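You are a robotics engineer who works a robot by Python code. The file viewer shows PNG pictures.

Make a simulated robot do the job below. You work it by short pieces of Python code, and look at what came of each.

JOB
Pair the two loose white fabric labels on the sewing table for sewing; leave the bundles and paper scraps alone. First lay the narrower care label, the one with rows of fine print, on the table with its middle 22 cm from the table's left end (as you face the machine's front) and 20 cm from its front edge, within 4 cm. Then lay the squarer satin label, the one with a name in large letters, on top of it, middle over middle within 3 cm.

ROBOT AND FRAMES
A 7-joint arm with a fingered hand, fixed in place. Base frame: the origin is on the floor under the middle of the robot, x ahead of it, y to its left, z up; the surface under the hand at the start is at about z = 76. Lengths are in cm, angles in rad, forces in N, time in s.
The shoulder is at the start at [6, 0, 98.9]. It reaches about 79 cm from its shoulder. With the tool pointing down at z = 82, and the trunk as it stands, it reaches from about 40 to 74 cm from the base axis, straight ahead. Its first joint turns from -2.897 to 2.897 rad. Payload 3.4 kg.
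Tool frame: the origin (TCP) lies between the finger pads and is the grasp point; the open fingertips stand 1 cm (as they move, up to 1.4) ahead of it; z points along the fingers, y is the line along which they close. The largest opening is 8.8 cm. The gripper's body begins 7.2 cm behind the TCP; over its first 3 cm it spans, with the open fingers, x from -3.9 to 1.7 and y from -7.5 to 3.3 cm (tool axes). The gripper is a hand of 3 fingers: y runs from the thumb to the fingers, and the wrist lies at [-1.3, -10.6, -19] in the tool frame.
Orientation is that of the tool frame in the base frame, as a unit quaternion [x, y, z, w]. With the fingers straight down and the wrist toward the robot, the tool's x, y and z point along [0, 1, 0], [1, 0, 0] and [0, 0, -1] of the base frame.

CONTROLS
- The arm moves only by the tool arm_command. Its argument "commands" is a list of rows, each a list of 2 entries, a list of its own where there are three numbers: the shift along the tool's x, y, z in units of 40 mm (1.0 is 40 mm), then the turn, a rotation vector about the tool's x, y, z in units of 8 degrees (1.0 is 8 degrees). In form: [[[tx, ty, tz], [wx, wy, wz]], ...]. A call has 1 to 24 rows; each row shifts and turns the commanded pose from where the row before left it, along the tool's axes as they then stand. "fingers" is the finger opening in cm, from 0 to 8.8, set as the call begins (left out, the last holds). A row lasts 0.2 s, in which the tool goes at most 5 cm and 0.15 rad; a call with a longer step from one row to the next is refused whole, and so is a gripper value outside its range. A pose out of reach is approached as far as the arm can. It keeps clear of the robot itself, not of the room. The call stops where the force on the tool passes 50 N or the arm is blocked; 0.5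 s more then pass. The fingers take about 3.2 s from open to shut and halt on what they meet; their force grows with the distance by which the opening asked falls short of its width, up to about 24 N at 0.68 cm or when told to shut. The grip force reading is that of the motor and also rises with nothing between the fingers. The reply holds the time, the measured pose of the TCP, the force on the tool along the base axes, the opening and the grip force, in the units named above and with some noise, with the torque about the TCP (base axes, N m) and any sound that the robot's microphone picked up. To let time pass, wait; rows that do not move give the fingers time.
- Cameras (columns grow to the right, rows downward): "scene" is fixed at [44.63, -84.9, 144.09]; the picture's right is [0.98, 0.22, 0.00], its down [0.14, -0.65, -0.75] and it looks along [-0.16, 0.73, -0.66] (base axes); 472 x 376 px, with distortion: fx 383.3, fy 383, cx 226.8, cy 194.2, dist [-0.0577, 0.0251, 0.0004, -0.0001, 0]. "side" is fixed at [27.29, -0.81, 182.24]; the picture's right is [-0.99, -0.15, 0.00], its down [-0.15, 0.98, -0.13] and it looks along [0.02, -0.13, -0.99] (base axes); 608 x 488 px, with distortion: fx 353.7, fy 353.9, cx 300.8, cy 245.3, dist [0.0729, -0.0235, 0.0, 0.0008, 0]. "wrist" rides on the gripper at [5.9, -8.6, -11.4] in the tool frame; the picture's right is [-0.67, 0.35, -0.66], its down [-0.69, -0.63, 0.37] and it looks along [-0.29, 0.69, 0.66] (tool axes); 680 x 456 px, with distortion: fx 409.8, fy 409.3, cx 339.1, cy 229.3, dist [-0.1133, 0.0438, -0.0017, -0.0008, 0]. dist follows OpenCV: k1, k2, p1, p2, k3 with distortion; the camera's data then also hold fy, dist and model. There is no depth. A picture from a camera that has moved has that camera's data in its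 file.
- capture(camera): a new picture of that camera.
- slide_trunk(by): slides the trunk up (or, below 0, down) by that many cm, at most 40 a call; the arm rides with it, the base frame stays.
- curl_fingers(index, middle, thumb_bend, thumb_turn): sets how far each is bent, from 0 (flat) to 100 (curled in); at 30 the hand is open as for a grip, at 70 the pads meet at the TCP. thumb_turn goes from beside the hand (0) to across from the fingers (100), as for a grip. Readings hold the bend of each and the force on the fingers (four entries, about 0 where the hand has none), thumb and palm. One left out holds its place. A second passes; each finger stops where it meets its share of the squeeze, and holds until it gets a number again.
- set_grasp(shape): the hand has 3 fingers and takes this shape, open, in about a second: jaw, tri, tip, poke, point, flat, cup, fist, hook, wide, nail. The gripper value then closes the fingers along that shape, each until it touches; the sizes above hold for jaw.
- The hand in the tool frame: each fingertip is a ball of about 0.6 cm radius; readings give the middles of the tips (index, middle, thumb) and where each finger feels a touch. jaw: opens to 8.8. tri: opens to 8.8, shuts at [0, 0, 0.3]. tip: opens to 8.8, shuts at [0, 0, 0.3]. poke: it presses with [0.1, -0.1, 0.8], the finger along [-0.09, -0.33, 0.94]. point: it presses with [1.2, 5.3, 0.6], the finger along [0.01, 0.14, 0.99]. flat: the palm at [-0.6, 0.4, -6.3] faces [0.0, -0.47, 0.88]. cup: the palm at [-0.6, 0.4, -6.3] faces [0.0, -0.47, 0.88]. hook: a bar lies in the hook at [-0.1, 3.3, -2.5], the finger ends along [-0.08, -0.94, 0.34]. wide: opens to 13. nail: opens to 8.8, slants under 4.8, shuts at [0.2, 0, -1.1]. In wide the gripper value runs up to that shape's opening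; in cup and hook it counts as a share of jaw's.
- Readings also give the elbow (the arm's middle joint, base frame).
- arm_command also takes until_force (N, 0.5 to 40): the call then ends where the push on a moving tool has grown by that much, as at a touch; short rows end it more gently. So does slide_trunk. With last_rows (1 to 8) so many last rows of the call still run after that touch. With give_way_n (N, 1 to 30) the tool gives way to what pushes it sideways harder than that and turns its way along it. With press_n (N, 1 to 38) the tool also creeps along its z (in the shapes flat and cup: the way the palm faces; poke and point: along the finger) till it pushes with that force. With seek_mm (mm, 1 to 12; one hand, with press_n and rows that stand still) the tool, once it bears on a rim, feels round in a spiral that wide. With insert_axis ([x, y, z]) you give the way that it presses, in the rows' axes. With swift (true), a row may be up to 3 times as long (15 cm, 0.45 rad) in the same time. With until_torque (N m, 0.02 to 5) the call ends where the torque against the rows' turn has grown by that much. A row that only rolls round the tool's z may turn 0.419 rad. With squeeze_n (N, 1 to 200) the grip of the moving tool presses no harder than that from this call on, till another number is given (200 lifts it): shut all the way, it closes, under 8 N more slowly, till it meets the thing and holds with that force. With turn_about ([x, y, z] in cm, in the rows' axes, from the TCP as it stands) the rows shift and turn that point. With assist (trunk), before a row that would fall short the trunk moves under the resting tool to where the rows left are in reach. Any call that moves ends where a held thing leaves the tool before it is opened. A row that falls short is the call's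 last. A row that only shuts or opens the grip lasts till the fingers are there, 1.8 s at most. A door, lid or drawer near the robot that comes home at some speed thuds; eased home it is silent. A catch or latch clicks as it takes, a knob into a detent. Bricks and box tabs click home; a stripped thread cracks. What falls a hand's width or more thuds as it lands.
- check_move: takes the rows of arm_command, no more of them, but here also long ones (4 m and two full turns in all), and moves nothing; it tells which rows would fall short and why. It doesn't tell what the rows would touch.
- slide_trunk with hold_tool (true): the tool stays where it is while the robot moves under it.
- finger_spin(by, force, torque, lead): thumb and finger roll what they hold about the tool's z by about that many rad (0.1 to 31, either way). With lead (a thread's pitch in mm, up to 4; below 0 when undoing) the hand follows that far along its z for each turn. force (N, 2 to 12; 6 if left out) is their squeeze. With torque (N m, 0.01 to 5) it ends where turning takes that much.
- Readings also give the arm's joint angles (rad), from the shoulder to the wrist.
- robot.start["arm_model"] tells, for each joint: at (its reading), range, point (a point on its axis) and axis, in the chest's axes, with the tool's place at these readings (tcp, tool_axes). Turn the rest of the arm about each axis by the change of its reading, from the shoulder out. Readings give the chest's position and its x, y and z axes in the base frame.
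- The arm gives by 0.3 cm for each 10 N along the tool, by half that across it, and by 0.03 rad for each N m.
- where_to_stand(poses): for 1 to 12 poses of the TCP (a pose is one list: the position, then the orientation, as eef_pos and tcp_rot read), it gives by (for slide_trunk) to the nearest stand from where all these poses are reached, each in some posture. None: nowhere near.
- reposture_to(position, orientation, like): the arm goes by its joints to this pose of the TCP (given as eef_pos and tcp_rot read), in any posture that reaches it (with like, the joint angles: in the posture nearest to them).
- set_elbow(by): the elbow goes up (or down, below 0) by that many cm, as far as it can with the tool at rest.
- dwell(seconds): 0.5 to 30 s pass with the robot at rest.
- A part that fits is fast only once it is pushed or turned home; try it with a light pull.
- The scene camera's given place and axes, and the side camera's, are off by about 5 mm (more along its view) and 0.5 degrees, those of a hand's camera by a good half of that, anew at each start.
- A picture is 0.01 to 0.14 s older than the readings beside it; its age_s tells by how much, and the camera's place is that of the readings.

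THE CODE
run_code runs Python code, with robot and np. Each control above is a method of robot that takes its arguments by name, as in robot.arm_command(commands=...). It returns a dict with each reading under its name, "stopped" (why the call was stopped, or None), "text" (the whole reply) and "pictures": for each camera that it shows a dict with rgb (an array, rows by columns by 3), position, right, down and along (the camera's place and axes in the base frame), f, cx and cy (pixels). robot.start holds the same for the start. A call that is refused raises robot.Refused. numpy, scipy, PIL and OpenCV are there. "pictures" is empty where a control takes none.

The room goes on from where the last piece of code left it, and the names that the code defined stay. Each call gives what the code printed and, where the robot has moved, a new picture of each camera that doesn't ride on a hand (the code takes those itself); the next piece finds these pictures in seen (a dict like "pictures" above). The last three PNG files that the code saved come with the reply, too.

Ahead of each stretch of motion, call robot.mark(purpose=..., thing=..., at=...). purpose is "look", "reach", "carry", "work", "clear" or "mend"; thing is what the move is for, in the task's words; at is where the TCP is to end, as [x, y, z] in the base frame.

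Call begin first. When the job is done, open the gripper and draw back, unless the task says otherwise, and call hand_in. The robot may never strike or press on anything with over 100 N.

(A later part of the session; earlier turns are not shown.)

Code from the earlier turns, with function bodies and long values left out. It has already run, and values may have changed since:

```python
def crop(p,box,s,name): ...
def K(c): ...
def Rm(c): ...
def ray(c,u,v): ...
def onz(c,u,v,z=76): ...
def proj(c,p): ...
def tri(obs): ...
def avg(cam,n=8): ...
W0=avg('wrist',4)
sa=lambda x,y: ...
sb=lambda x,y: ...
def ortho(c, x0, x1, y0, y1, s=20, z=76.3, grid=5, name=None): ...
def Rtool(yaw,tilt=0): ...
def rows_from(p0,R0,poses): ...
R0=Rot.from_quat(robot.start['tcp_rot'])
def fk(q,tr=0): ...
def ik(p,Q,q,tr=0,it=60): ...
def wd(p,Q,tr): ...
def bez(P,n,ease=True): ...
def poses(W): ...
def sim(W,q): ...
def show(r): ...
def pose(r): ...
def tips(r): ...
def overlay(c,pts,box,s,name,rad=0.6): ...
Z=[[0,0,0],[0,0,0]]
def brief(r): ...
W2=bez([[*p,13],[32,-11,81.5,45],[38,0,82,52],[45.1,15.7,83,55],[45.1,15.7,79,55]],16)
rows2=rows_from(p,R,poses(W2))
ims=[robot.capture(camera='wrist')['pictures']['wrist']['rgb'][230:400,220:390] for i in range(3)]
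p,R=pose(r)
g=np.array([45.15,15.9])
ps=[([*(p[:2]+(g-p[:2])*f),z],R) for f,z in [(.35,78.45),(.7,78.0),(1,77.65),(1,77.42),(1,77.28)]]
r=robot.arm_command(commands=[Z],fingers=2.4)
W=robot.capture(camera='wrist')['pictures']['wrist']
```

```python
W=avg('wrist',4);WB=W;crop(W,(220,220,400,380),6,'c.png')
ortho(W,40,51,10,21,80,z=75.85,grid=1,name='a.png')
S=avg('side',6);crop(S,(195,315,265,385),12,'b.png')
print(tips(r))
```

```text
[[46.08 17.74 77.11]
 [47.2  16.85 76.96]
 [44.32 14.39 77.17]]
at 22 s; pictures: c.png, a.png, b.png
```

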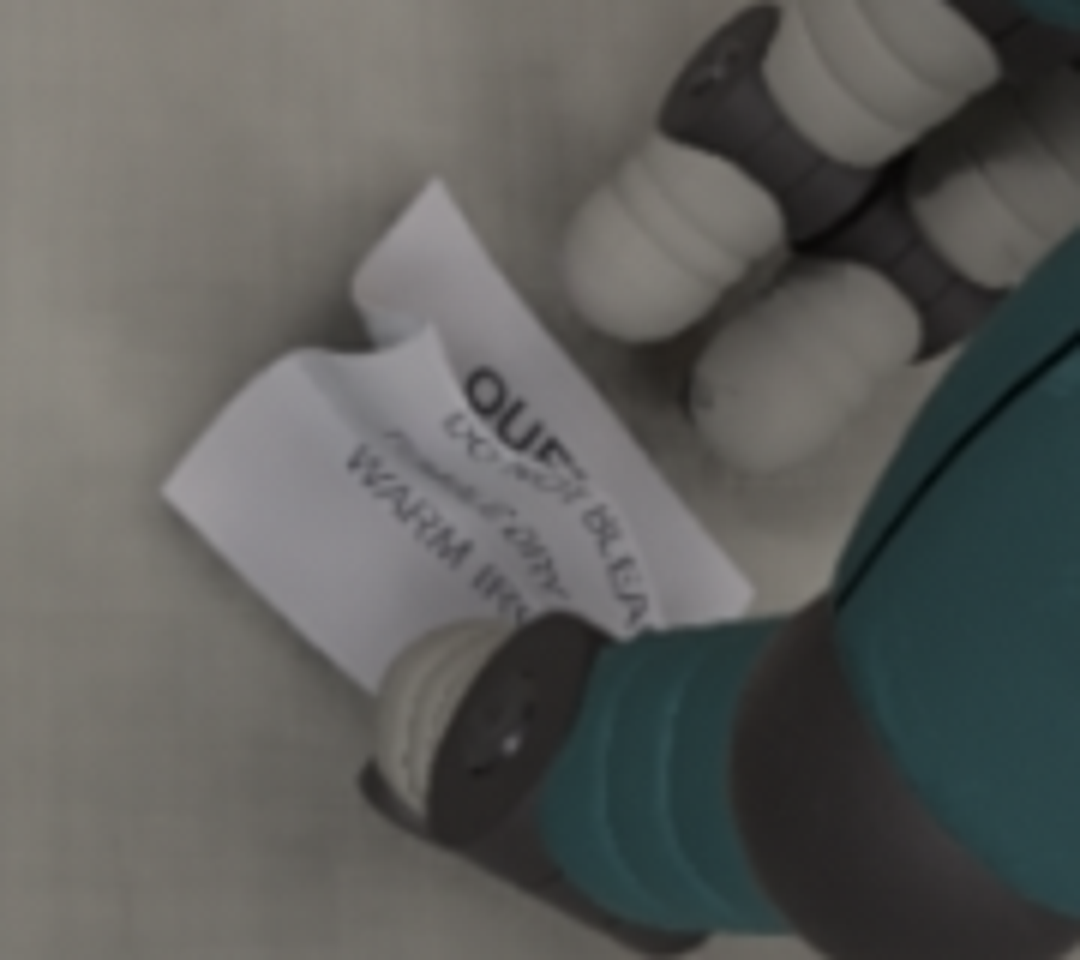

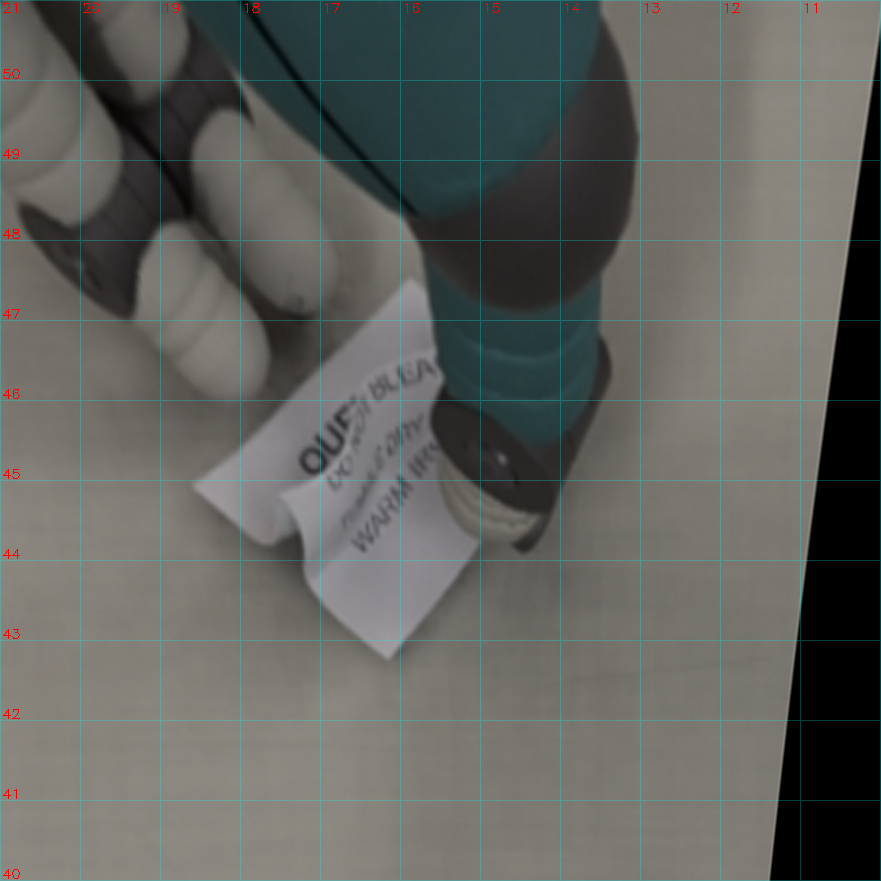

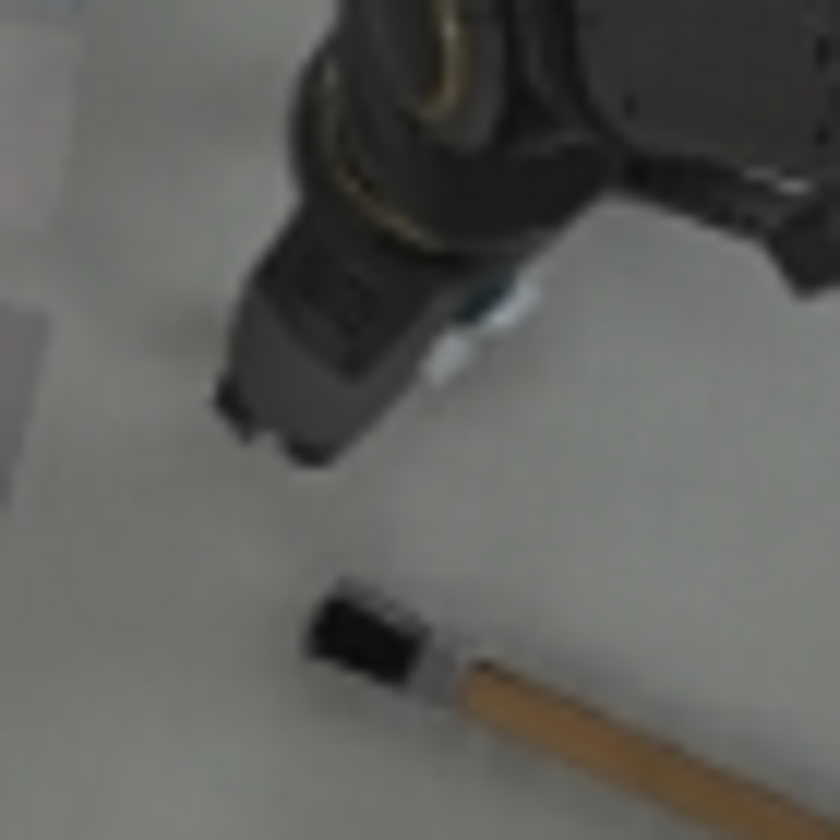

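```python
p,R=pose(r)
g=p+R.apply([0.15,0.1,0])
robot.mark(purpose='work',thing='care label (smooth it flat)',at=[float(g[0]),float(g[1]),77.1])
r=robot.arm_command(commands=rows_from(p,R,[([p[0],p[1],77.95],R),([g[0],g[1],78.5],R)]));brief(r)
r=robot.arm_command(commands=[Z],fingers=0.6);brief(r)
W=avg('wrist',4);WC=W;overlay(W,tips(r),(220,220,400,380),6,'c.png')
ortho(W,40,51,10,21,80,z=75.85,grid=1,name='a.png');print(tips(r))
```

```text
{'time_s': 22.7, 'eef_pos': [45.22, 16.17, 78.47], 'force': [0.2, 0.0, 0.8], 'gripper_width': 2.44, 'grip_force': 0.0, 'finger forces': [0.1, 0.1, 0.0, 0.0, 0.0, 0.0], 'fingertips': [[0.46, 1.86, 0.25], [-0.97, 1.77, 0.39], [0.0, -1.9, 0.2]], 'joint angles': [-0.218, 0.445, -0.03, 2.082, 1.321, 0.461, -1.95], 'stopped': None}
{'time_s': 24.2, 'eef_pos': [45.23, 16.18, 78.48], 'force': [0.1, -0.3, -1.1], 'gripper_width': 0.86, 'grip_force': 0.0, 'finger forces': [0.0, 0.0, 0.1, 0.1, 0.0, 0.0], 'fingertips': [[0.38, 0.43, 0.14], [-0.87, 0.57, 0.16], [0.06, -0.22, -0.01]], 'joint angles': [-0.218, 0.443, -0.03, 2.082, 1.321, 0.461, -1.95], 'stopped': None}
['mean force: [-0.07, 0.09, -0.13]']
[[45.16 16.75 78.34]
 [46.27 16.15 78.32]
 [45.06 16.03 78.49]]
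at 24 s; pictures: scene, side, c.png, a.png
```

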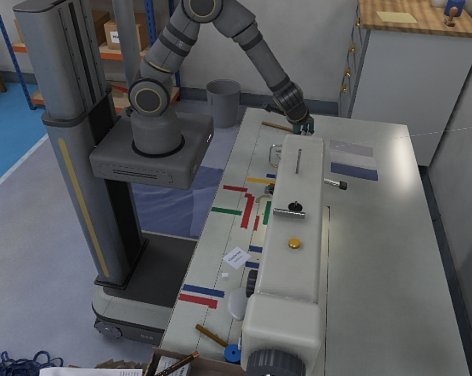

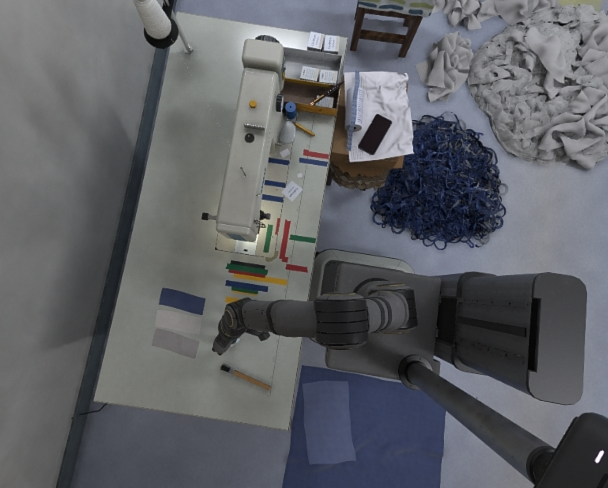

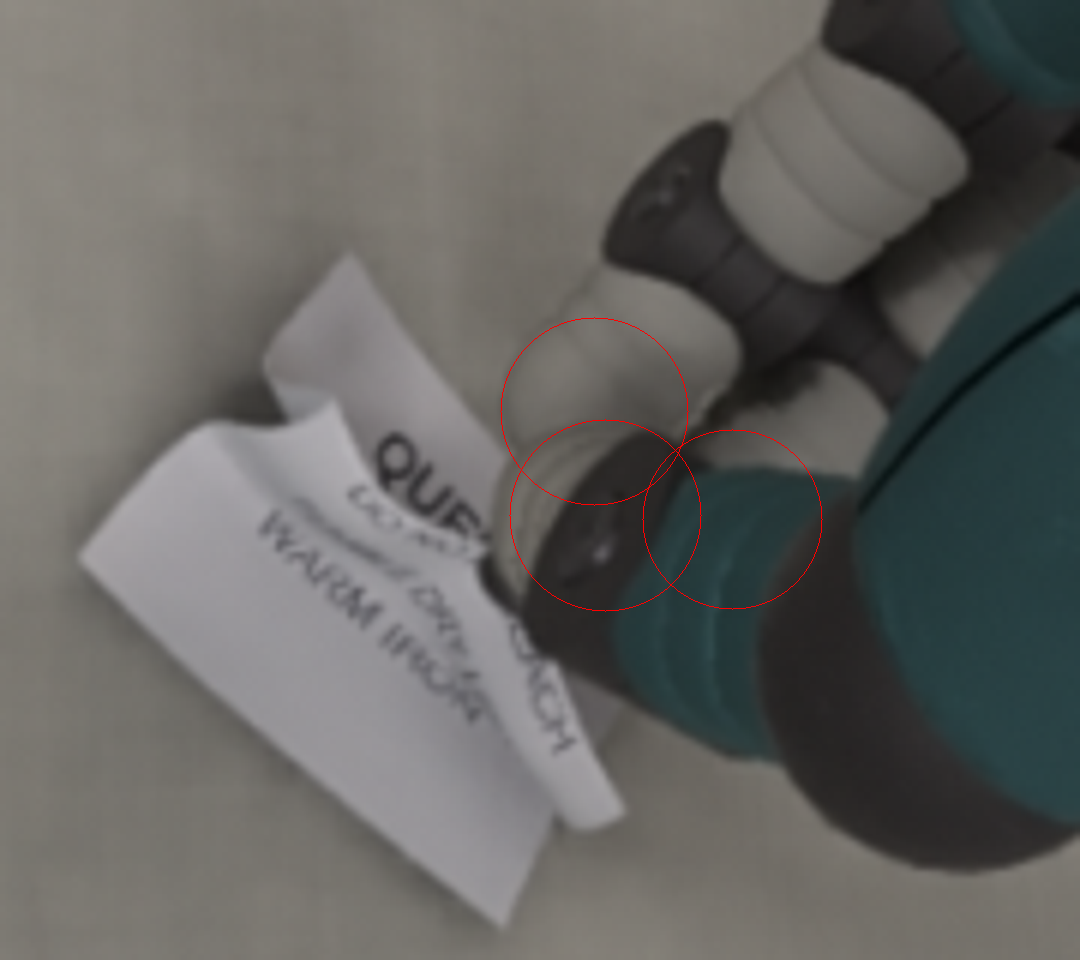

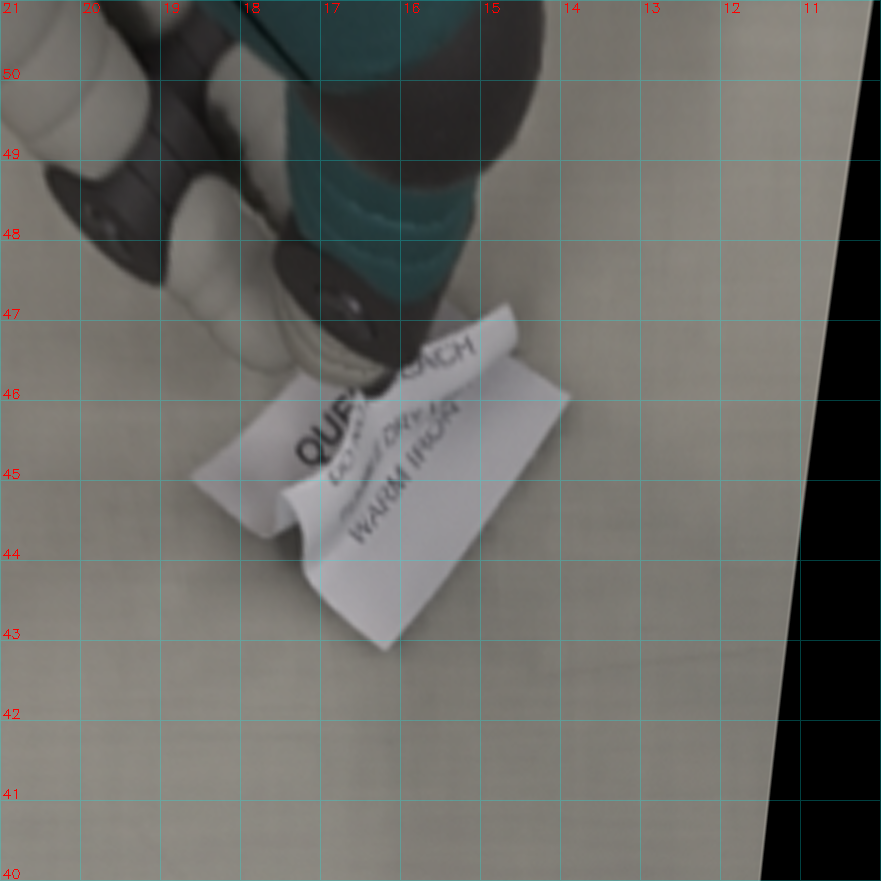

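```python
print(r['text'])
p,R=pose(r)
f=lambda x,y:(220+(x+.5)/6-.5,220+(y+.5)/6-.5)
for n,a,b in [('farL',(437,177),(350,251)),('nearL',(162,489),(78,557)),('ridgeL',(433,321),(335,399)),('k1',(295,350),(205,422)),('k2',(352,285),(262,362))]:
    t,e=tri([(WB,*f(*a)),(WC,*f(*b))]);print(n,t,e,R.inv().apply(onz(WC,*f(*b),75.85)-p))
for n,c,a in [('nearR',WC,(503,931)),('farR',WB,(756,595)),('ridgeR',WC,(627,812)),('ridgeM',WC,(480,545)),('warm',WC,(380,620))]:
    print(n,[R.inv().apply(onz(c,*f(*a),z)-p) for z in (75.85,76.3,76.9)])
S=avg('side',6);crop(S,(195,315,265,385),12,'b.png')
```

```text
time_s: 24.2
eef_pos: [45.23, 16.18, 78.48]
tcp_rot: [0.298, 0.954, -0.001, -0.002]
force: [0.1, -0.3, -1.1]
mean force: [-0.07, 0.09, -0.13]
ft_torque: [-0.03, 0.03, 0.0]
gripper_width: 0.86
grip_force: 0.0
shape: jaw
bend: [71.0, 71.0, 76.0, 100.0]
finger forces: [0.0, 0.0, 0.1, 0.1, 0.0, 0.0]
fingertips: [[0.38, 0.43, 0.14], [-0.87, 0.57, 0.16], [0.06, -0.22, -0.01]]
joint angles: [-0.218, 0.443, -0.03, 2.082, 1.321, 0.461, -1.95]
elbow: [20.07, 3.01, 121.09]
joints allow a turn about the tool's z of: [0.349, -2.967]
trunk travel left (down, up): [-46.2, 12.8]
chest position: [-0.12, 0.01, 98.94]
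chest axes: [[1.0, 0.0, 0.0002], [0.0, 1.0, -0.0007], [-0.0002, 0.0007, 1.0]]
farL [45.92 19.24 74.52] [0.02, 0.02] [1.54 1.92 2.63]
nearL [43.71 16.65 74.21] [0.02, 0.02] [ 1.94 -1.32  2.64]
ridgeL [44.81 17.49 75.92] [0.02, 0.02] [1.04 0.88 2.63]
k1 [44.42 17.57 74.81] [0.01, 0.01] [1.73 0.04 2.64]
k2 [44.7  17.98 75.13] [0.03, 0.03] [1.63 0.71 2.63]
nearR [array([-2.01, -1.45,  2.63]), array([-1.76, -1.68,  2.18]), array([-1.43, -1.98,  1.58])]
farR [array([-2.09,  1.05,  2.62]), array([-1.82,  0.71,  2.17]), array([-1.45,  0.25,  1.57])]
ridgeR [array([-2.52, -0.1 ,  2.62]), array([-2.25, -0.38,  2.17]), array([-1.89, -0.74,  1.58])]
ridgeM [array([-0.48,  0.78,  2.63]), array([-0.28,  0.48,  2.18]), array([-0.01,  0.08,  1.58])]
warm [array([-0.09, -0.23,  2.63]), array([ 0.1 , -0.49,  2.18]), array([ 0.35, -0.85,  1.58])]
at 24 s; pictures: b.png
```

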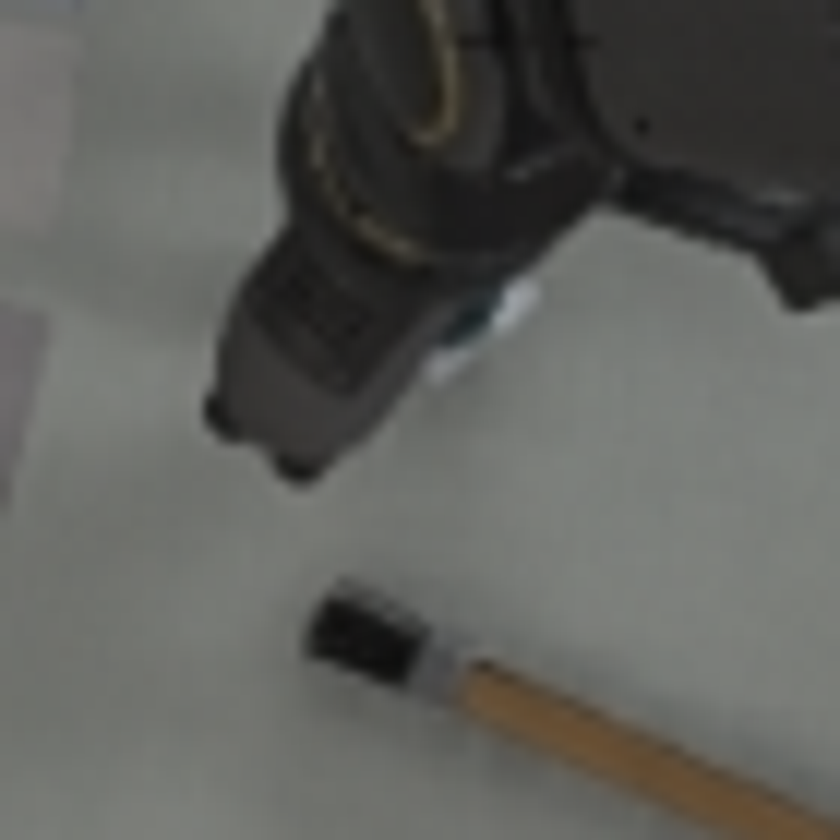

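```python
r=robot.curl_fingers(index=66,middle=66,thumb_bend=68);brief(r);print(r['bend'])
W=avg('wrist',3);overlay(W,tips(r),(220,220,400,380),6,'c.png')
```

```text
{'time_s': 25.1, 'eef_pos': [45.23, 16.18, 78.48], 'force': [-0.3, -0.4, -0.1], 'gripper_width': 0.46, 'grip_force': 0.0, 'finger forces': [0.0, 0.0, 0.0, 0.0, 0.0, 0.1], 'fingertips': [[0.53, 1.02, 0.34], [-0.92, 1.02, 0.33], [0.0, -0.84, 0.28]], 'joint angles': [-0.218, 0.443, -0.03, 2.082, 1.321, 0.461, -1.95], 'stopped': None}
['mean force: [0.35, 0.14, 0.09]']
[66.0, 66.0, 69.0, 100.0]
at 25 s; pictures: scene, side, c.png
```

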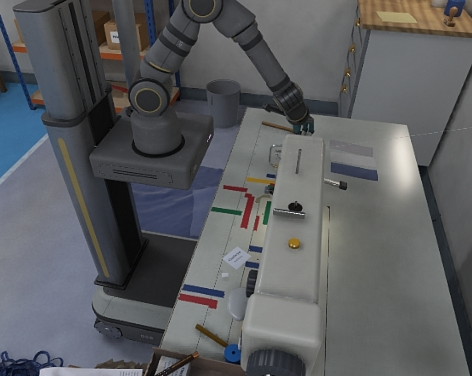

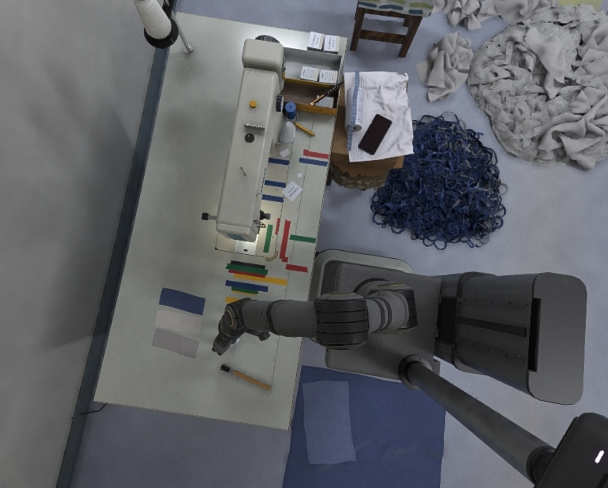

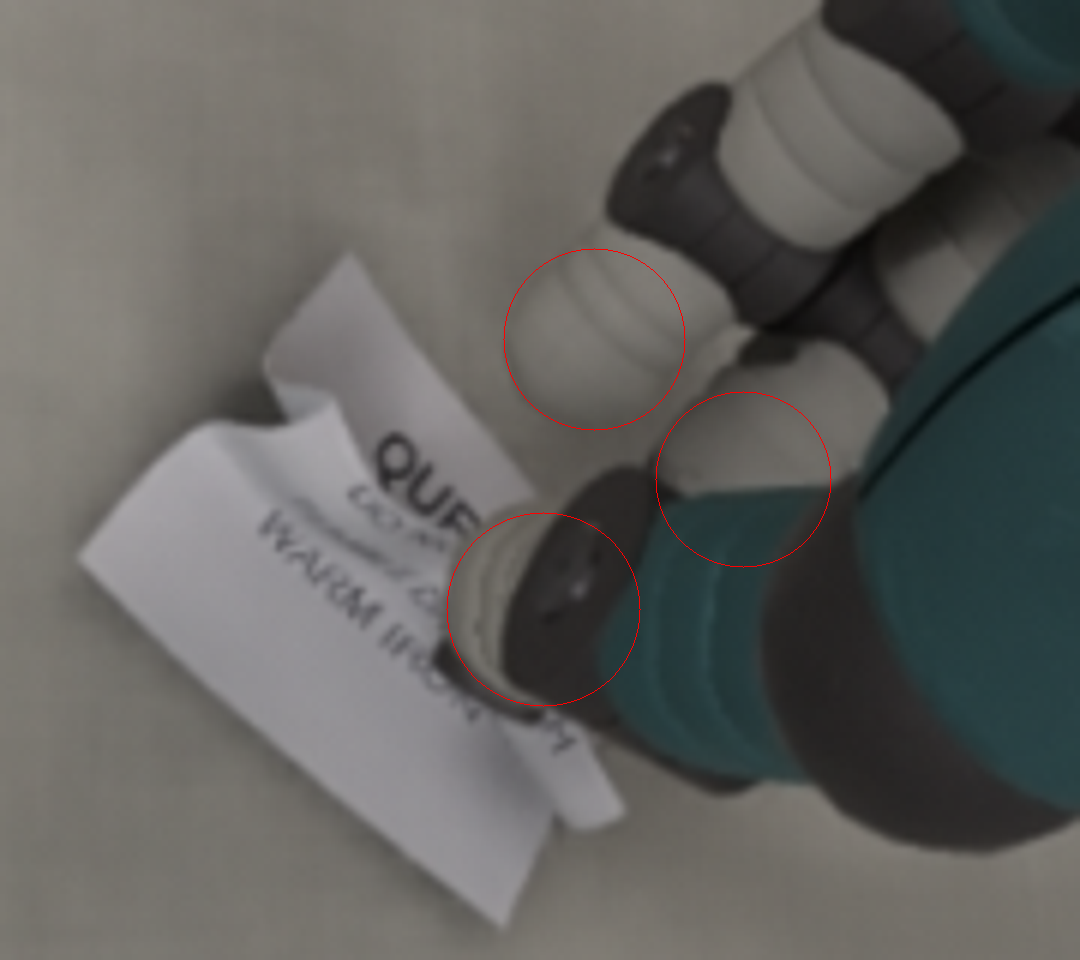

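```python
p,R=pose(r)
r=robot.arm_command(commands=rows_from(p,R,[([p[0],p[1],z],R) for z in (78.05,77.65,77.4,77.22)]),until_force=3);brief(r)
r=robot.arm_command(commands=[Z]*4,press_n=4);brief(r)
W=avg('wrist',2);overlay(W,tips(r),(220,220,400,380),6,'c.png')
```

```text
{'time_s': 26.3, 'eef_pos': [45.2, 16.21, 77.34], 'force': [-0.1, -0.6, 0.3], 'gripper_width': 0.46, 'grip_force': 0.1, 'finger forces': [0.0, 0.0, 0.0, 0.0, 0.0, 0.1], 'fingertips': [[0.53, 1.02, 0.34], [-0.92, 1.02, 0.33], [0.0, -0.84, 0.28]], 'joint angles': [-0.239, 0.48, -0.051, 2.08, 1.4, 0.461, -2.026], 'stopped': None}
{'time_s': 27.3, 'eef_pos': [45.2, 16.09, 76.99], 'force': [0.0, -0.9, 4.8], 'gripper_width': 0.44, 'grip_force': 0.4, 'finger forces': [0.0, 0.1, 0.0, 0.0, 0.7, 0.0], 'fingertips': [[0.53, 1.02, 0.34], [-0.87, 1.0, 0.3], [0.0, -0.84, 0.28]], 'joint angles': [-0.234, 0.489, -0.044, 2.079, 1.415, 0.457, -2.046], 'stopped': None}
['mean force: [0.22, -0.06, 1.39]', 'touch: [-, -, [0.35, -1.21, 1.0]]']
at 27 s; pictures: scene, side, c.png
```

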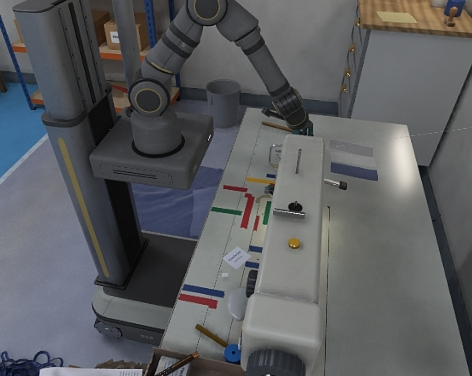

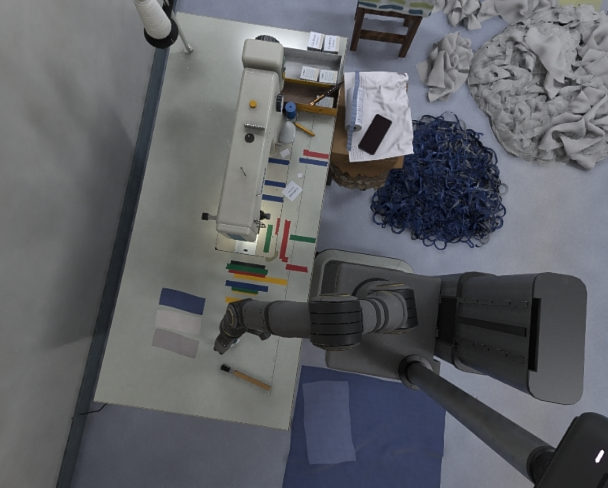

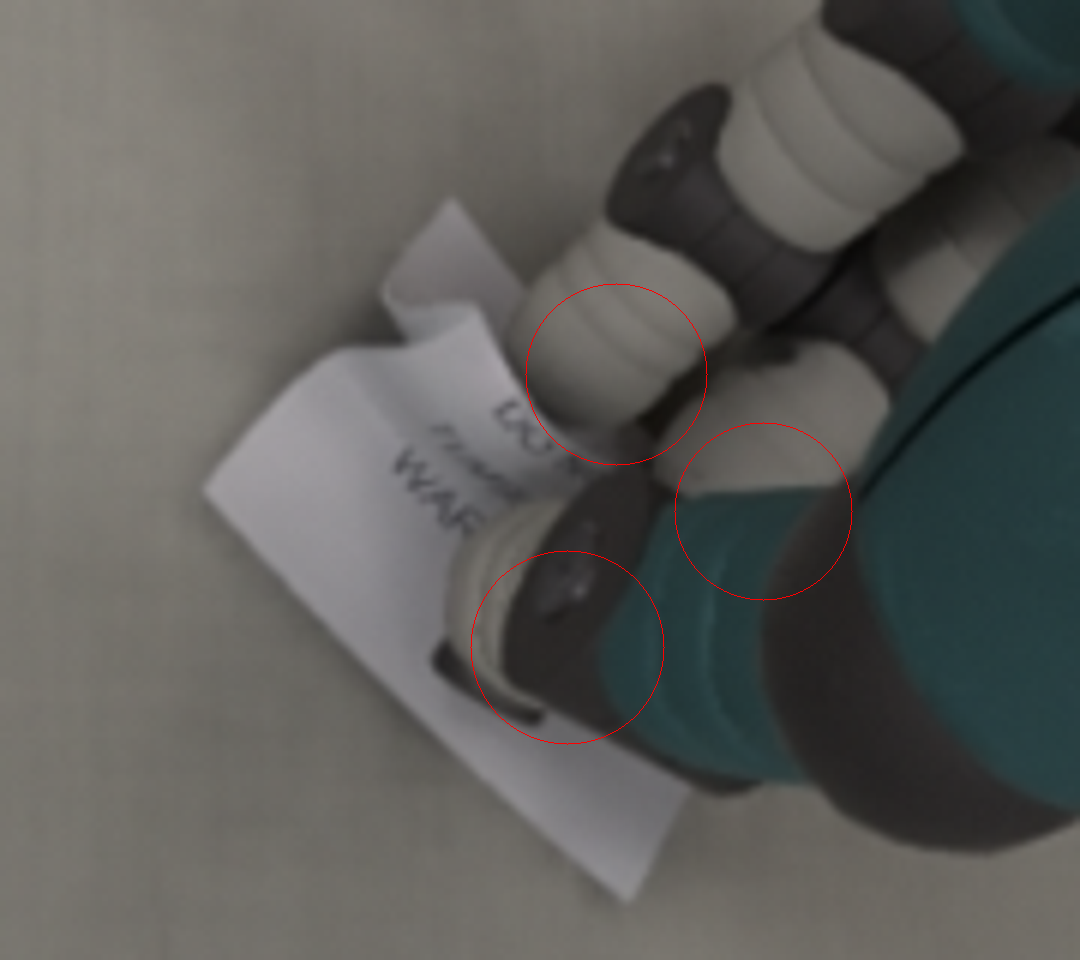

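```python
r=robot.arm_command(commands=[Z]*6,press_n=4,fingers=3.0);brief(r)
W=avg('wrist',2);crop(W,(200,200,400,400),5,'c.png')
```

```text
{'time_s': 29.6, 'eef_pos': [45.27, 16.22, 77.0], 'force': [-0.7, -0.1, 5.3], 'gripper_width': 1.88, 'grip_force': 0.9, 'finger forces': [1.0, 0.0, 0.1, 0.1, 0.1, 0.1], 'fingertips': [[0.52, 1.41, 0.31], [-0.91, 1.29, 0.29], [-0.03, -1.39, 0.22]], 'joint angles': [-0.232, 0.492, -0.044, 2.077, 1.421, 0.457, -2.051], 'stopped': None}
['mean force: [0.24, 0.65, 3.29]', 'touch: [[0.84, 1.47, 1.01], -, -]']
at 30 s; pictures: scene, side, c.png
```

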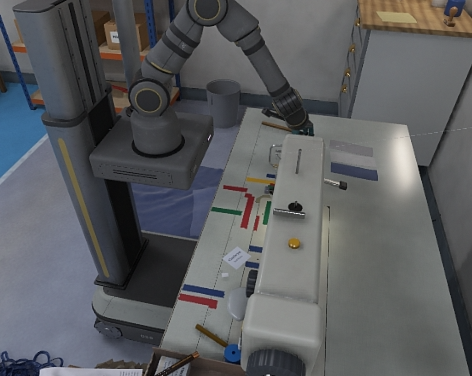

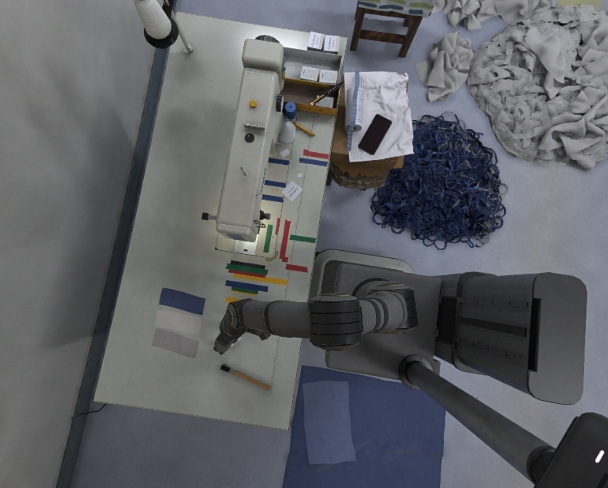

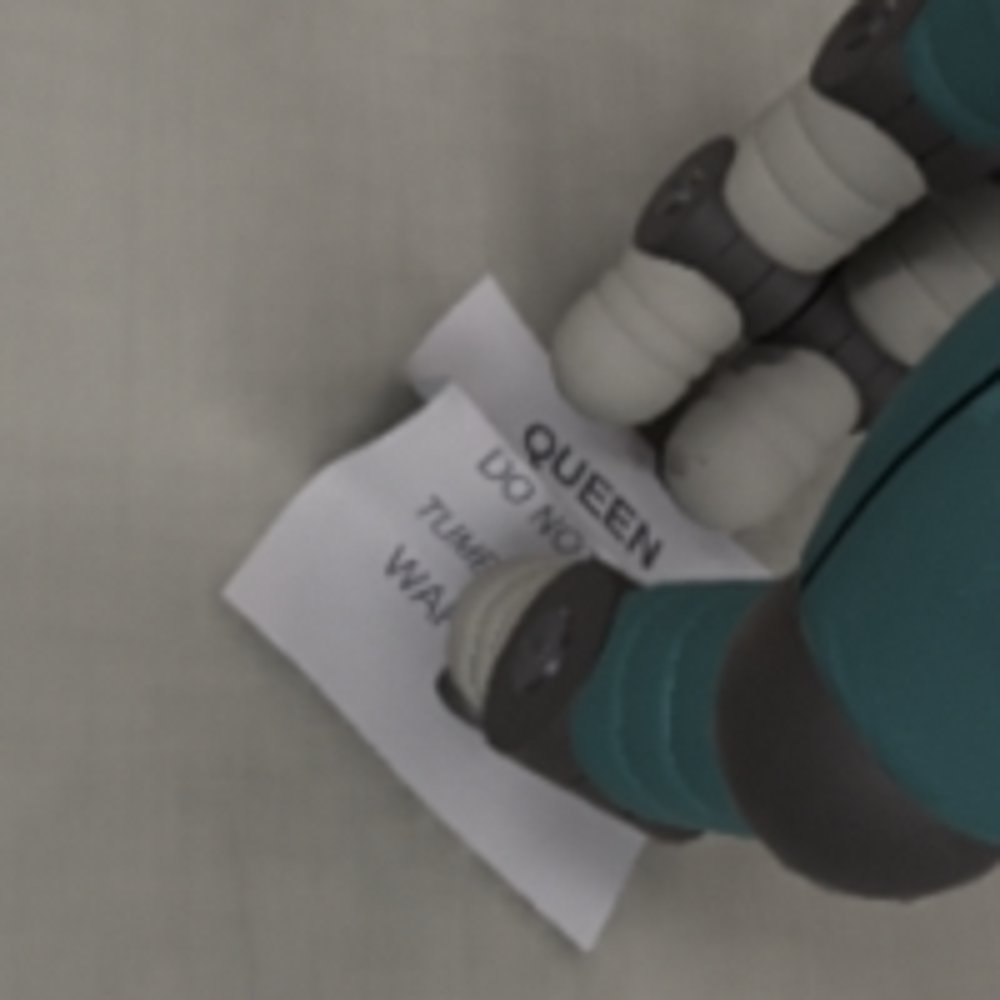

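```python
W=avg('wrist',4);crop(W,(270,230,390,330),10,'c.png')
def toolcam(W):
    c=dict(W);p_,R_=np.array(robot.start['eef_pos']),R0
    c['position']=np.array([5.9,-8.6,-11.4])
    for k in ['right','down','along']: c[k]=R0.inv().apply(W0[k])
    return c
T=toolcam(W)
f=lambda x,y:(200+(x+.5)/5-.5,200+(y+.5)/5-.5)
for n,a in [('farL',(489,273)),('farR~',(770,575)),('nearL',(221,594)),('nearR',(588,952)),('ridgeL',(452,383))]:
    print(n,onz(T,*f(*a),1.2))
print(proj(T,np.array(r['fingertips'])))
overlay(T,np.array(r['fingertips']),(200,200,400,400),5,'a.png')
```

```text
farL [1.53 1.82 1.2 ]
farR~ [-2.12  1.54  1.2 ]
nearL [ 1.96 -1.94  1.2 ]
nearR [-1.95 -2.27  1.2 ]
ridgeL [1.31 0.75 1.2 ]
[[324.   270.87]
 [347.23 295.86]
 [306.68 335.3 ]]
at 30 s; pictures: c.png, a.png
```

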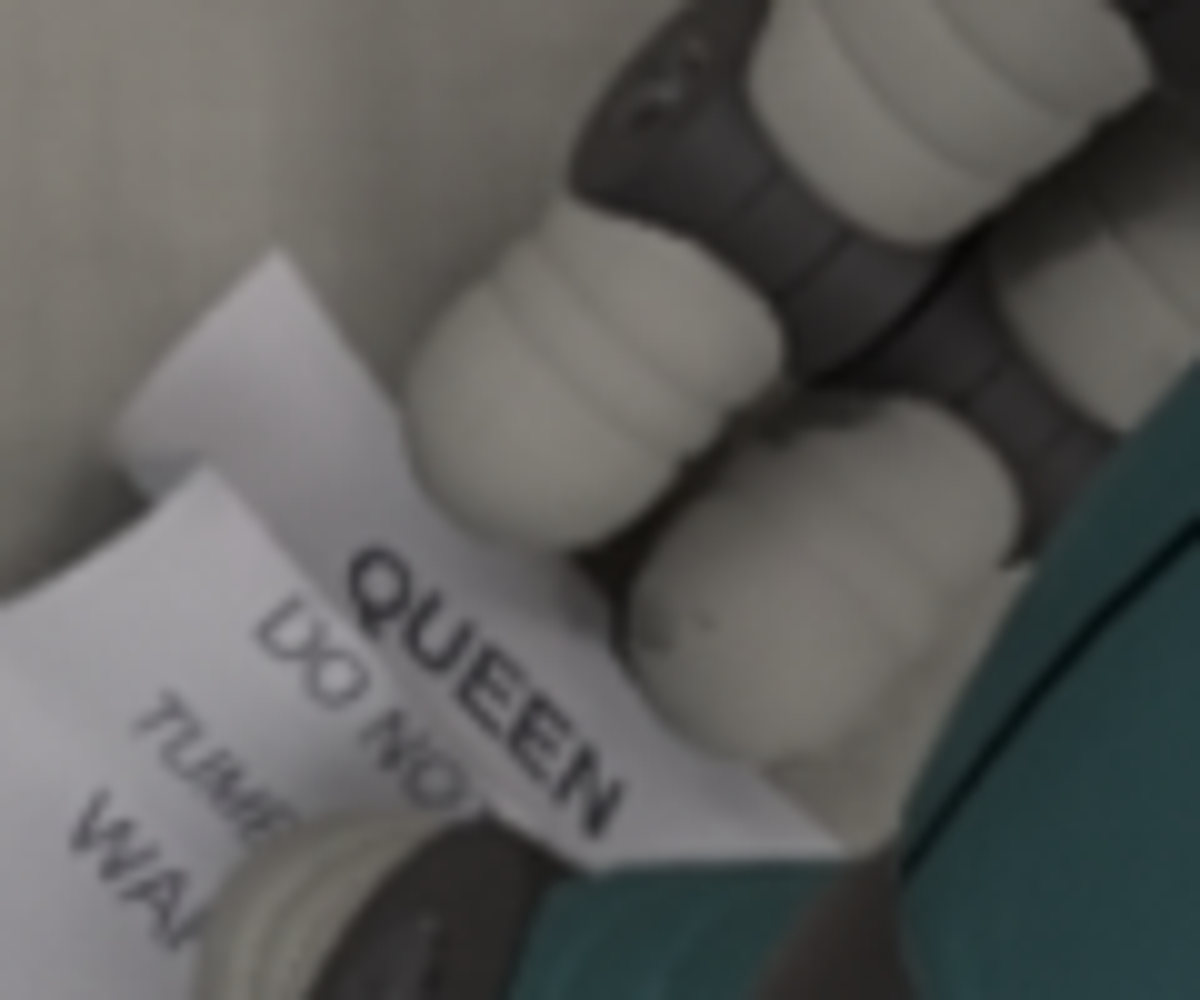

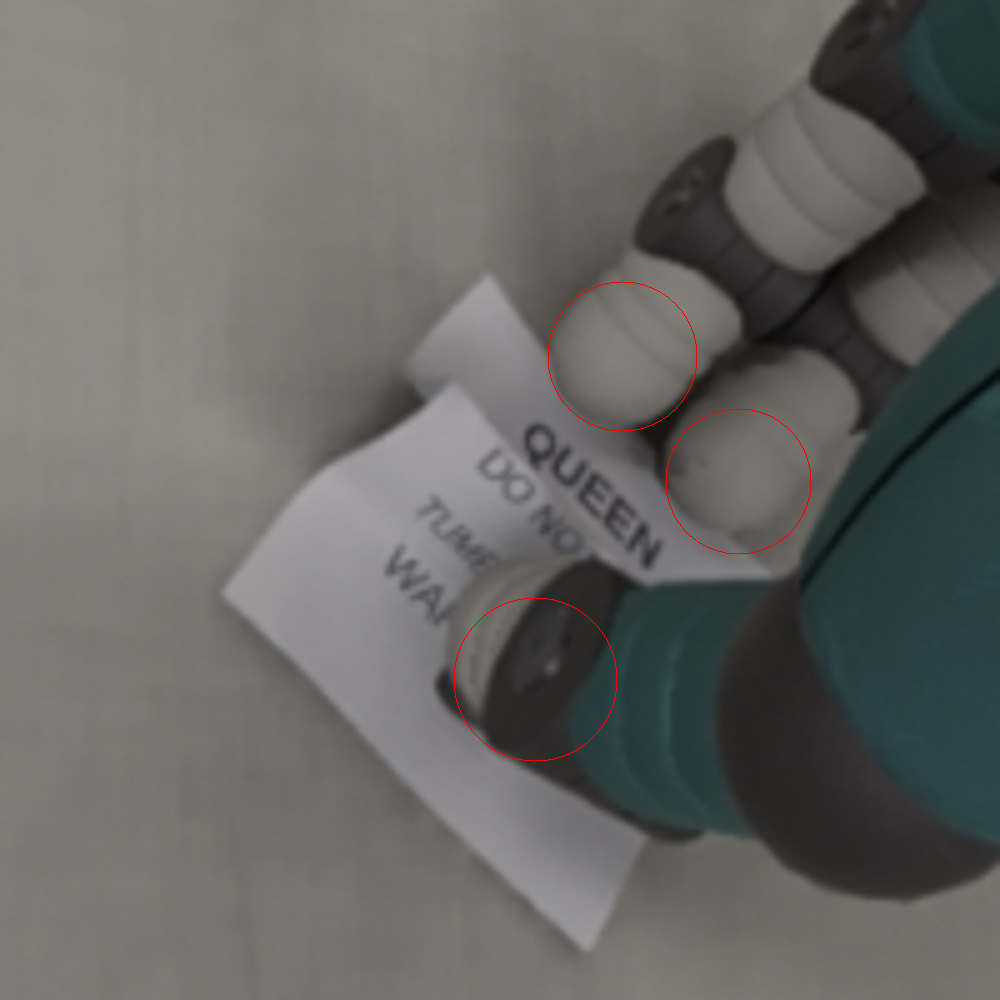

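```python
r=robot.arm_command(commands=[Z]*5,press_n=3.5,fingers=4.3);brief(r)
W=avg('wrist',2);crop(W,(200,200,400,420),5,'c.png')
```

```text
{'time_s': 31.6, 'eef_pos': [45.26, 16.26, 77.04], 'force': [-0.1, 0.7, 3.1], 'gripper_width': 4.44, 'grip_force': 0.1, 'finger forces': [0.1, 2.9, 0.0, 0.0, 0.0, 0.0], 'fingertips': [[0.49, 2.81, 0.32], [-0.92, 2.93, 0.31], [0.05, -2.7, 0.16]], 'joint angles': [-0.232, 0.49, -0.042, 2.079, 1.422, 0.457, -2.053], 'stopped': None}
['mean force: [0.06, -0.23, 3.42]', 'touch: [-, [-0.8, 2.79, 1.06], -]']
at 32 s; pictures: scene, side, c.png
```

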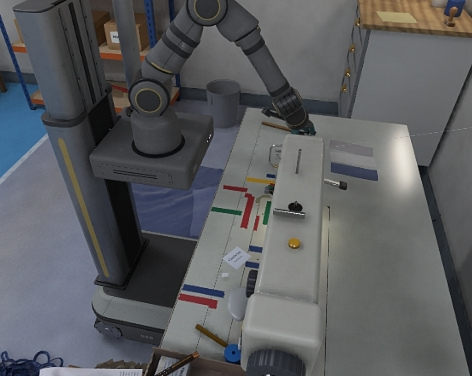

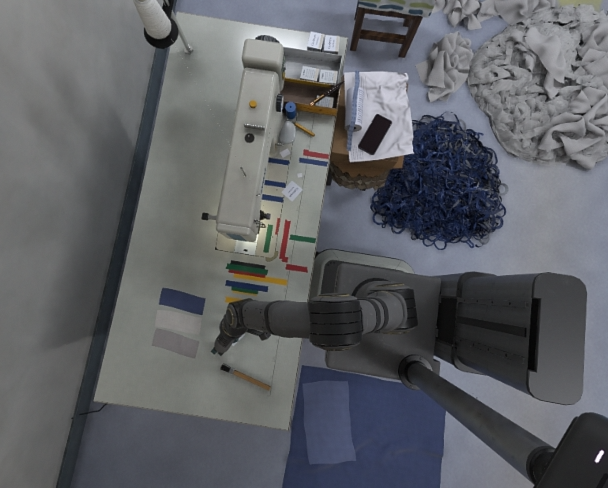

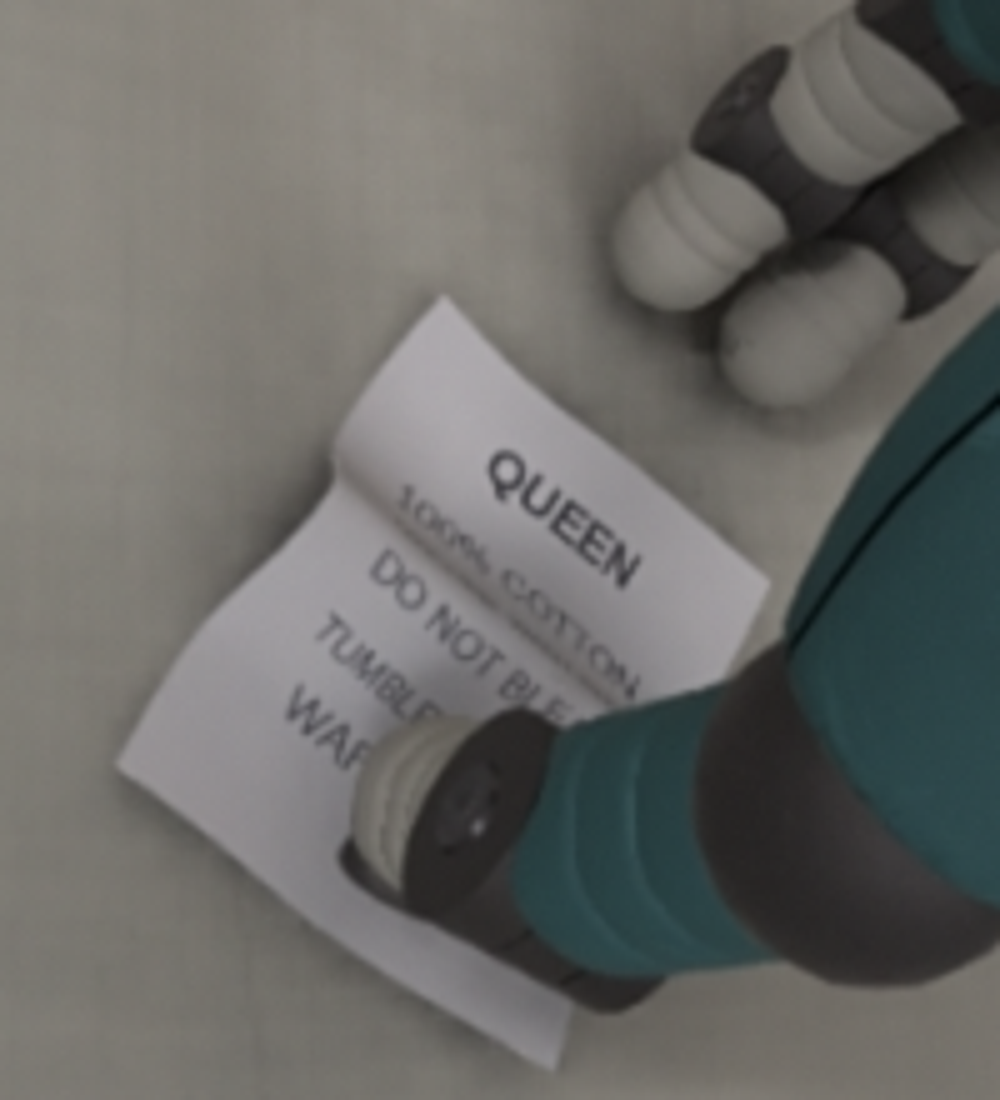

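```python
p,R=pose(r)
robot.mark(purpose='clear',thing='care label',at=[45.0,15.6,80.2])
r=robot.arm_command(commands=rows_from(p,R,[([p[0],p[1],77.7],R),([p[0],p[1],78.8],R),([45.0,15.6,80.2],R)]));brief(r)
W=avg('wrist',3);crop(W,(170,220,370,440),5,'c.png')
ortho(W,39,51,9,22,70,z=75.8,grid=1,name='a.png')
p,R=pose(r)
sat=np.array([34.8,-30.3])
W3=bez([[*p,55],[38,2,83,56],[27,-14,82,57],[32,-25,83,58],[*sat,79.5,58]],17)
rows3=rows_from(p,R,poses(W3));print(W3,max(np.linalg.norm(x[0])*4 for x in rows3))
print(robot.check_move(commands=rows3)['text'])
```

```text
{'time_s': 32.8, 'eef_pos': [44.99, 15.62, 80.06], 'force': [-0.2, 0.7, 0.5], 'gripper_width': 4.34, 'grip_force': 0.1, 'finger forces': [0.1, 0.0, 0.0, 0.0, 0.1, 0.1], 'fingertips': [[0.49, 2.81, 0.32], [-0.96, 2.78, 0.26], [0.05, -2.7, 0.16]], 'joint angles': [-0.257, 0.391, -0.089, 2.098, 1.265, 0.497, -1.887], 'stopped': None}
[[ 44.46  14.6   80.27  55.07]
 [ 43.65  13.06  80.56  55.19]
 [ 42.57  11.05  80.88  55.33]
 [ 41.24   8.59  81.21  55.5 ]
 [ 39.72   5.73  81.52  55.7 ]
 [ 38.08   2.53  81.78  55.93]
 [ 36.42  -0.96  81.99  56.17]
 [ 34.86  -4.68  82.13  56.43]
 [ 33.51  -8.54  82.21  56.7 ]
 [ 32.5  -12.44  82.22  56.97]
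 [ 31.92 -16.27  82.14  57.24]
 [ 31.83 -19.87  81.96  57.49]
 [ 32.19 -23.08  81.65  57.69]
 [ 32.86 -25.78  81.21  57.85]
 [ 33.63 -27.88  80.64  57.95]
 [ 34.32 -29.37  80.03  57.99]
 [ 34.8  -30.3   79.5   58.  ]] 4.088429769712115
every row is in reach
fingertips at the last pose, as now bent (base frame): [[35.8, -27.7, 79.1], [37.0, -28.5, 79.1], [33.2, -32.7, 79.1]]
at 33 s; pictures: scene, side, c.png, a.png
```

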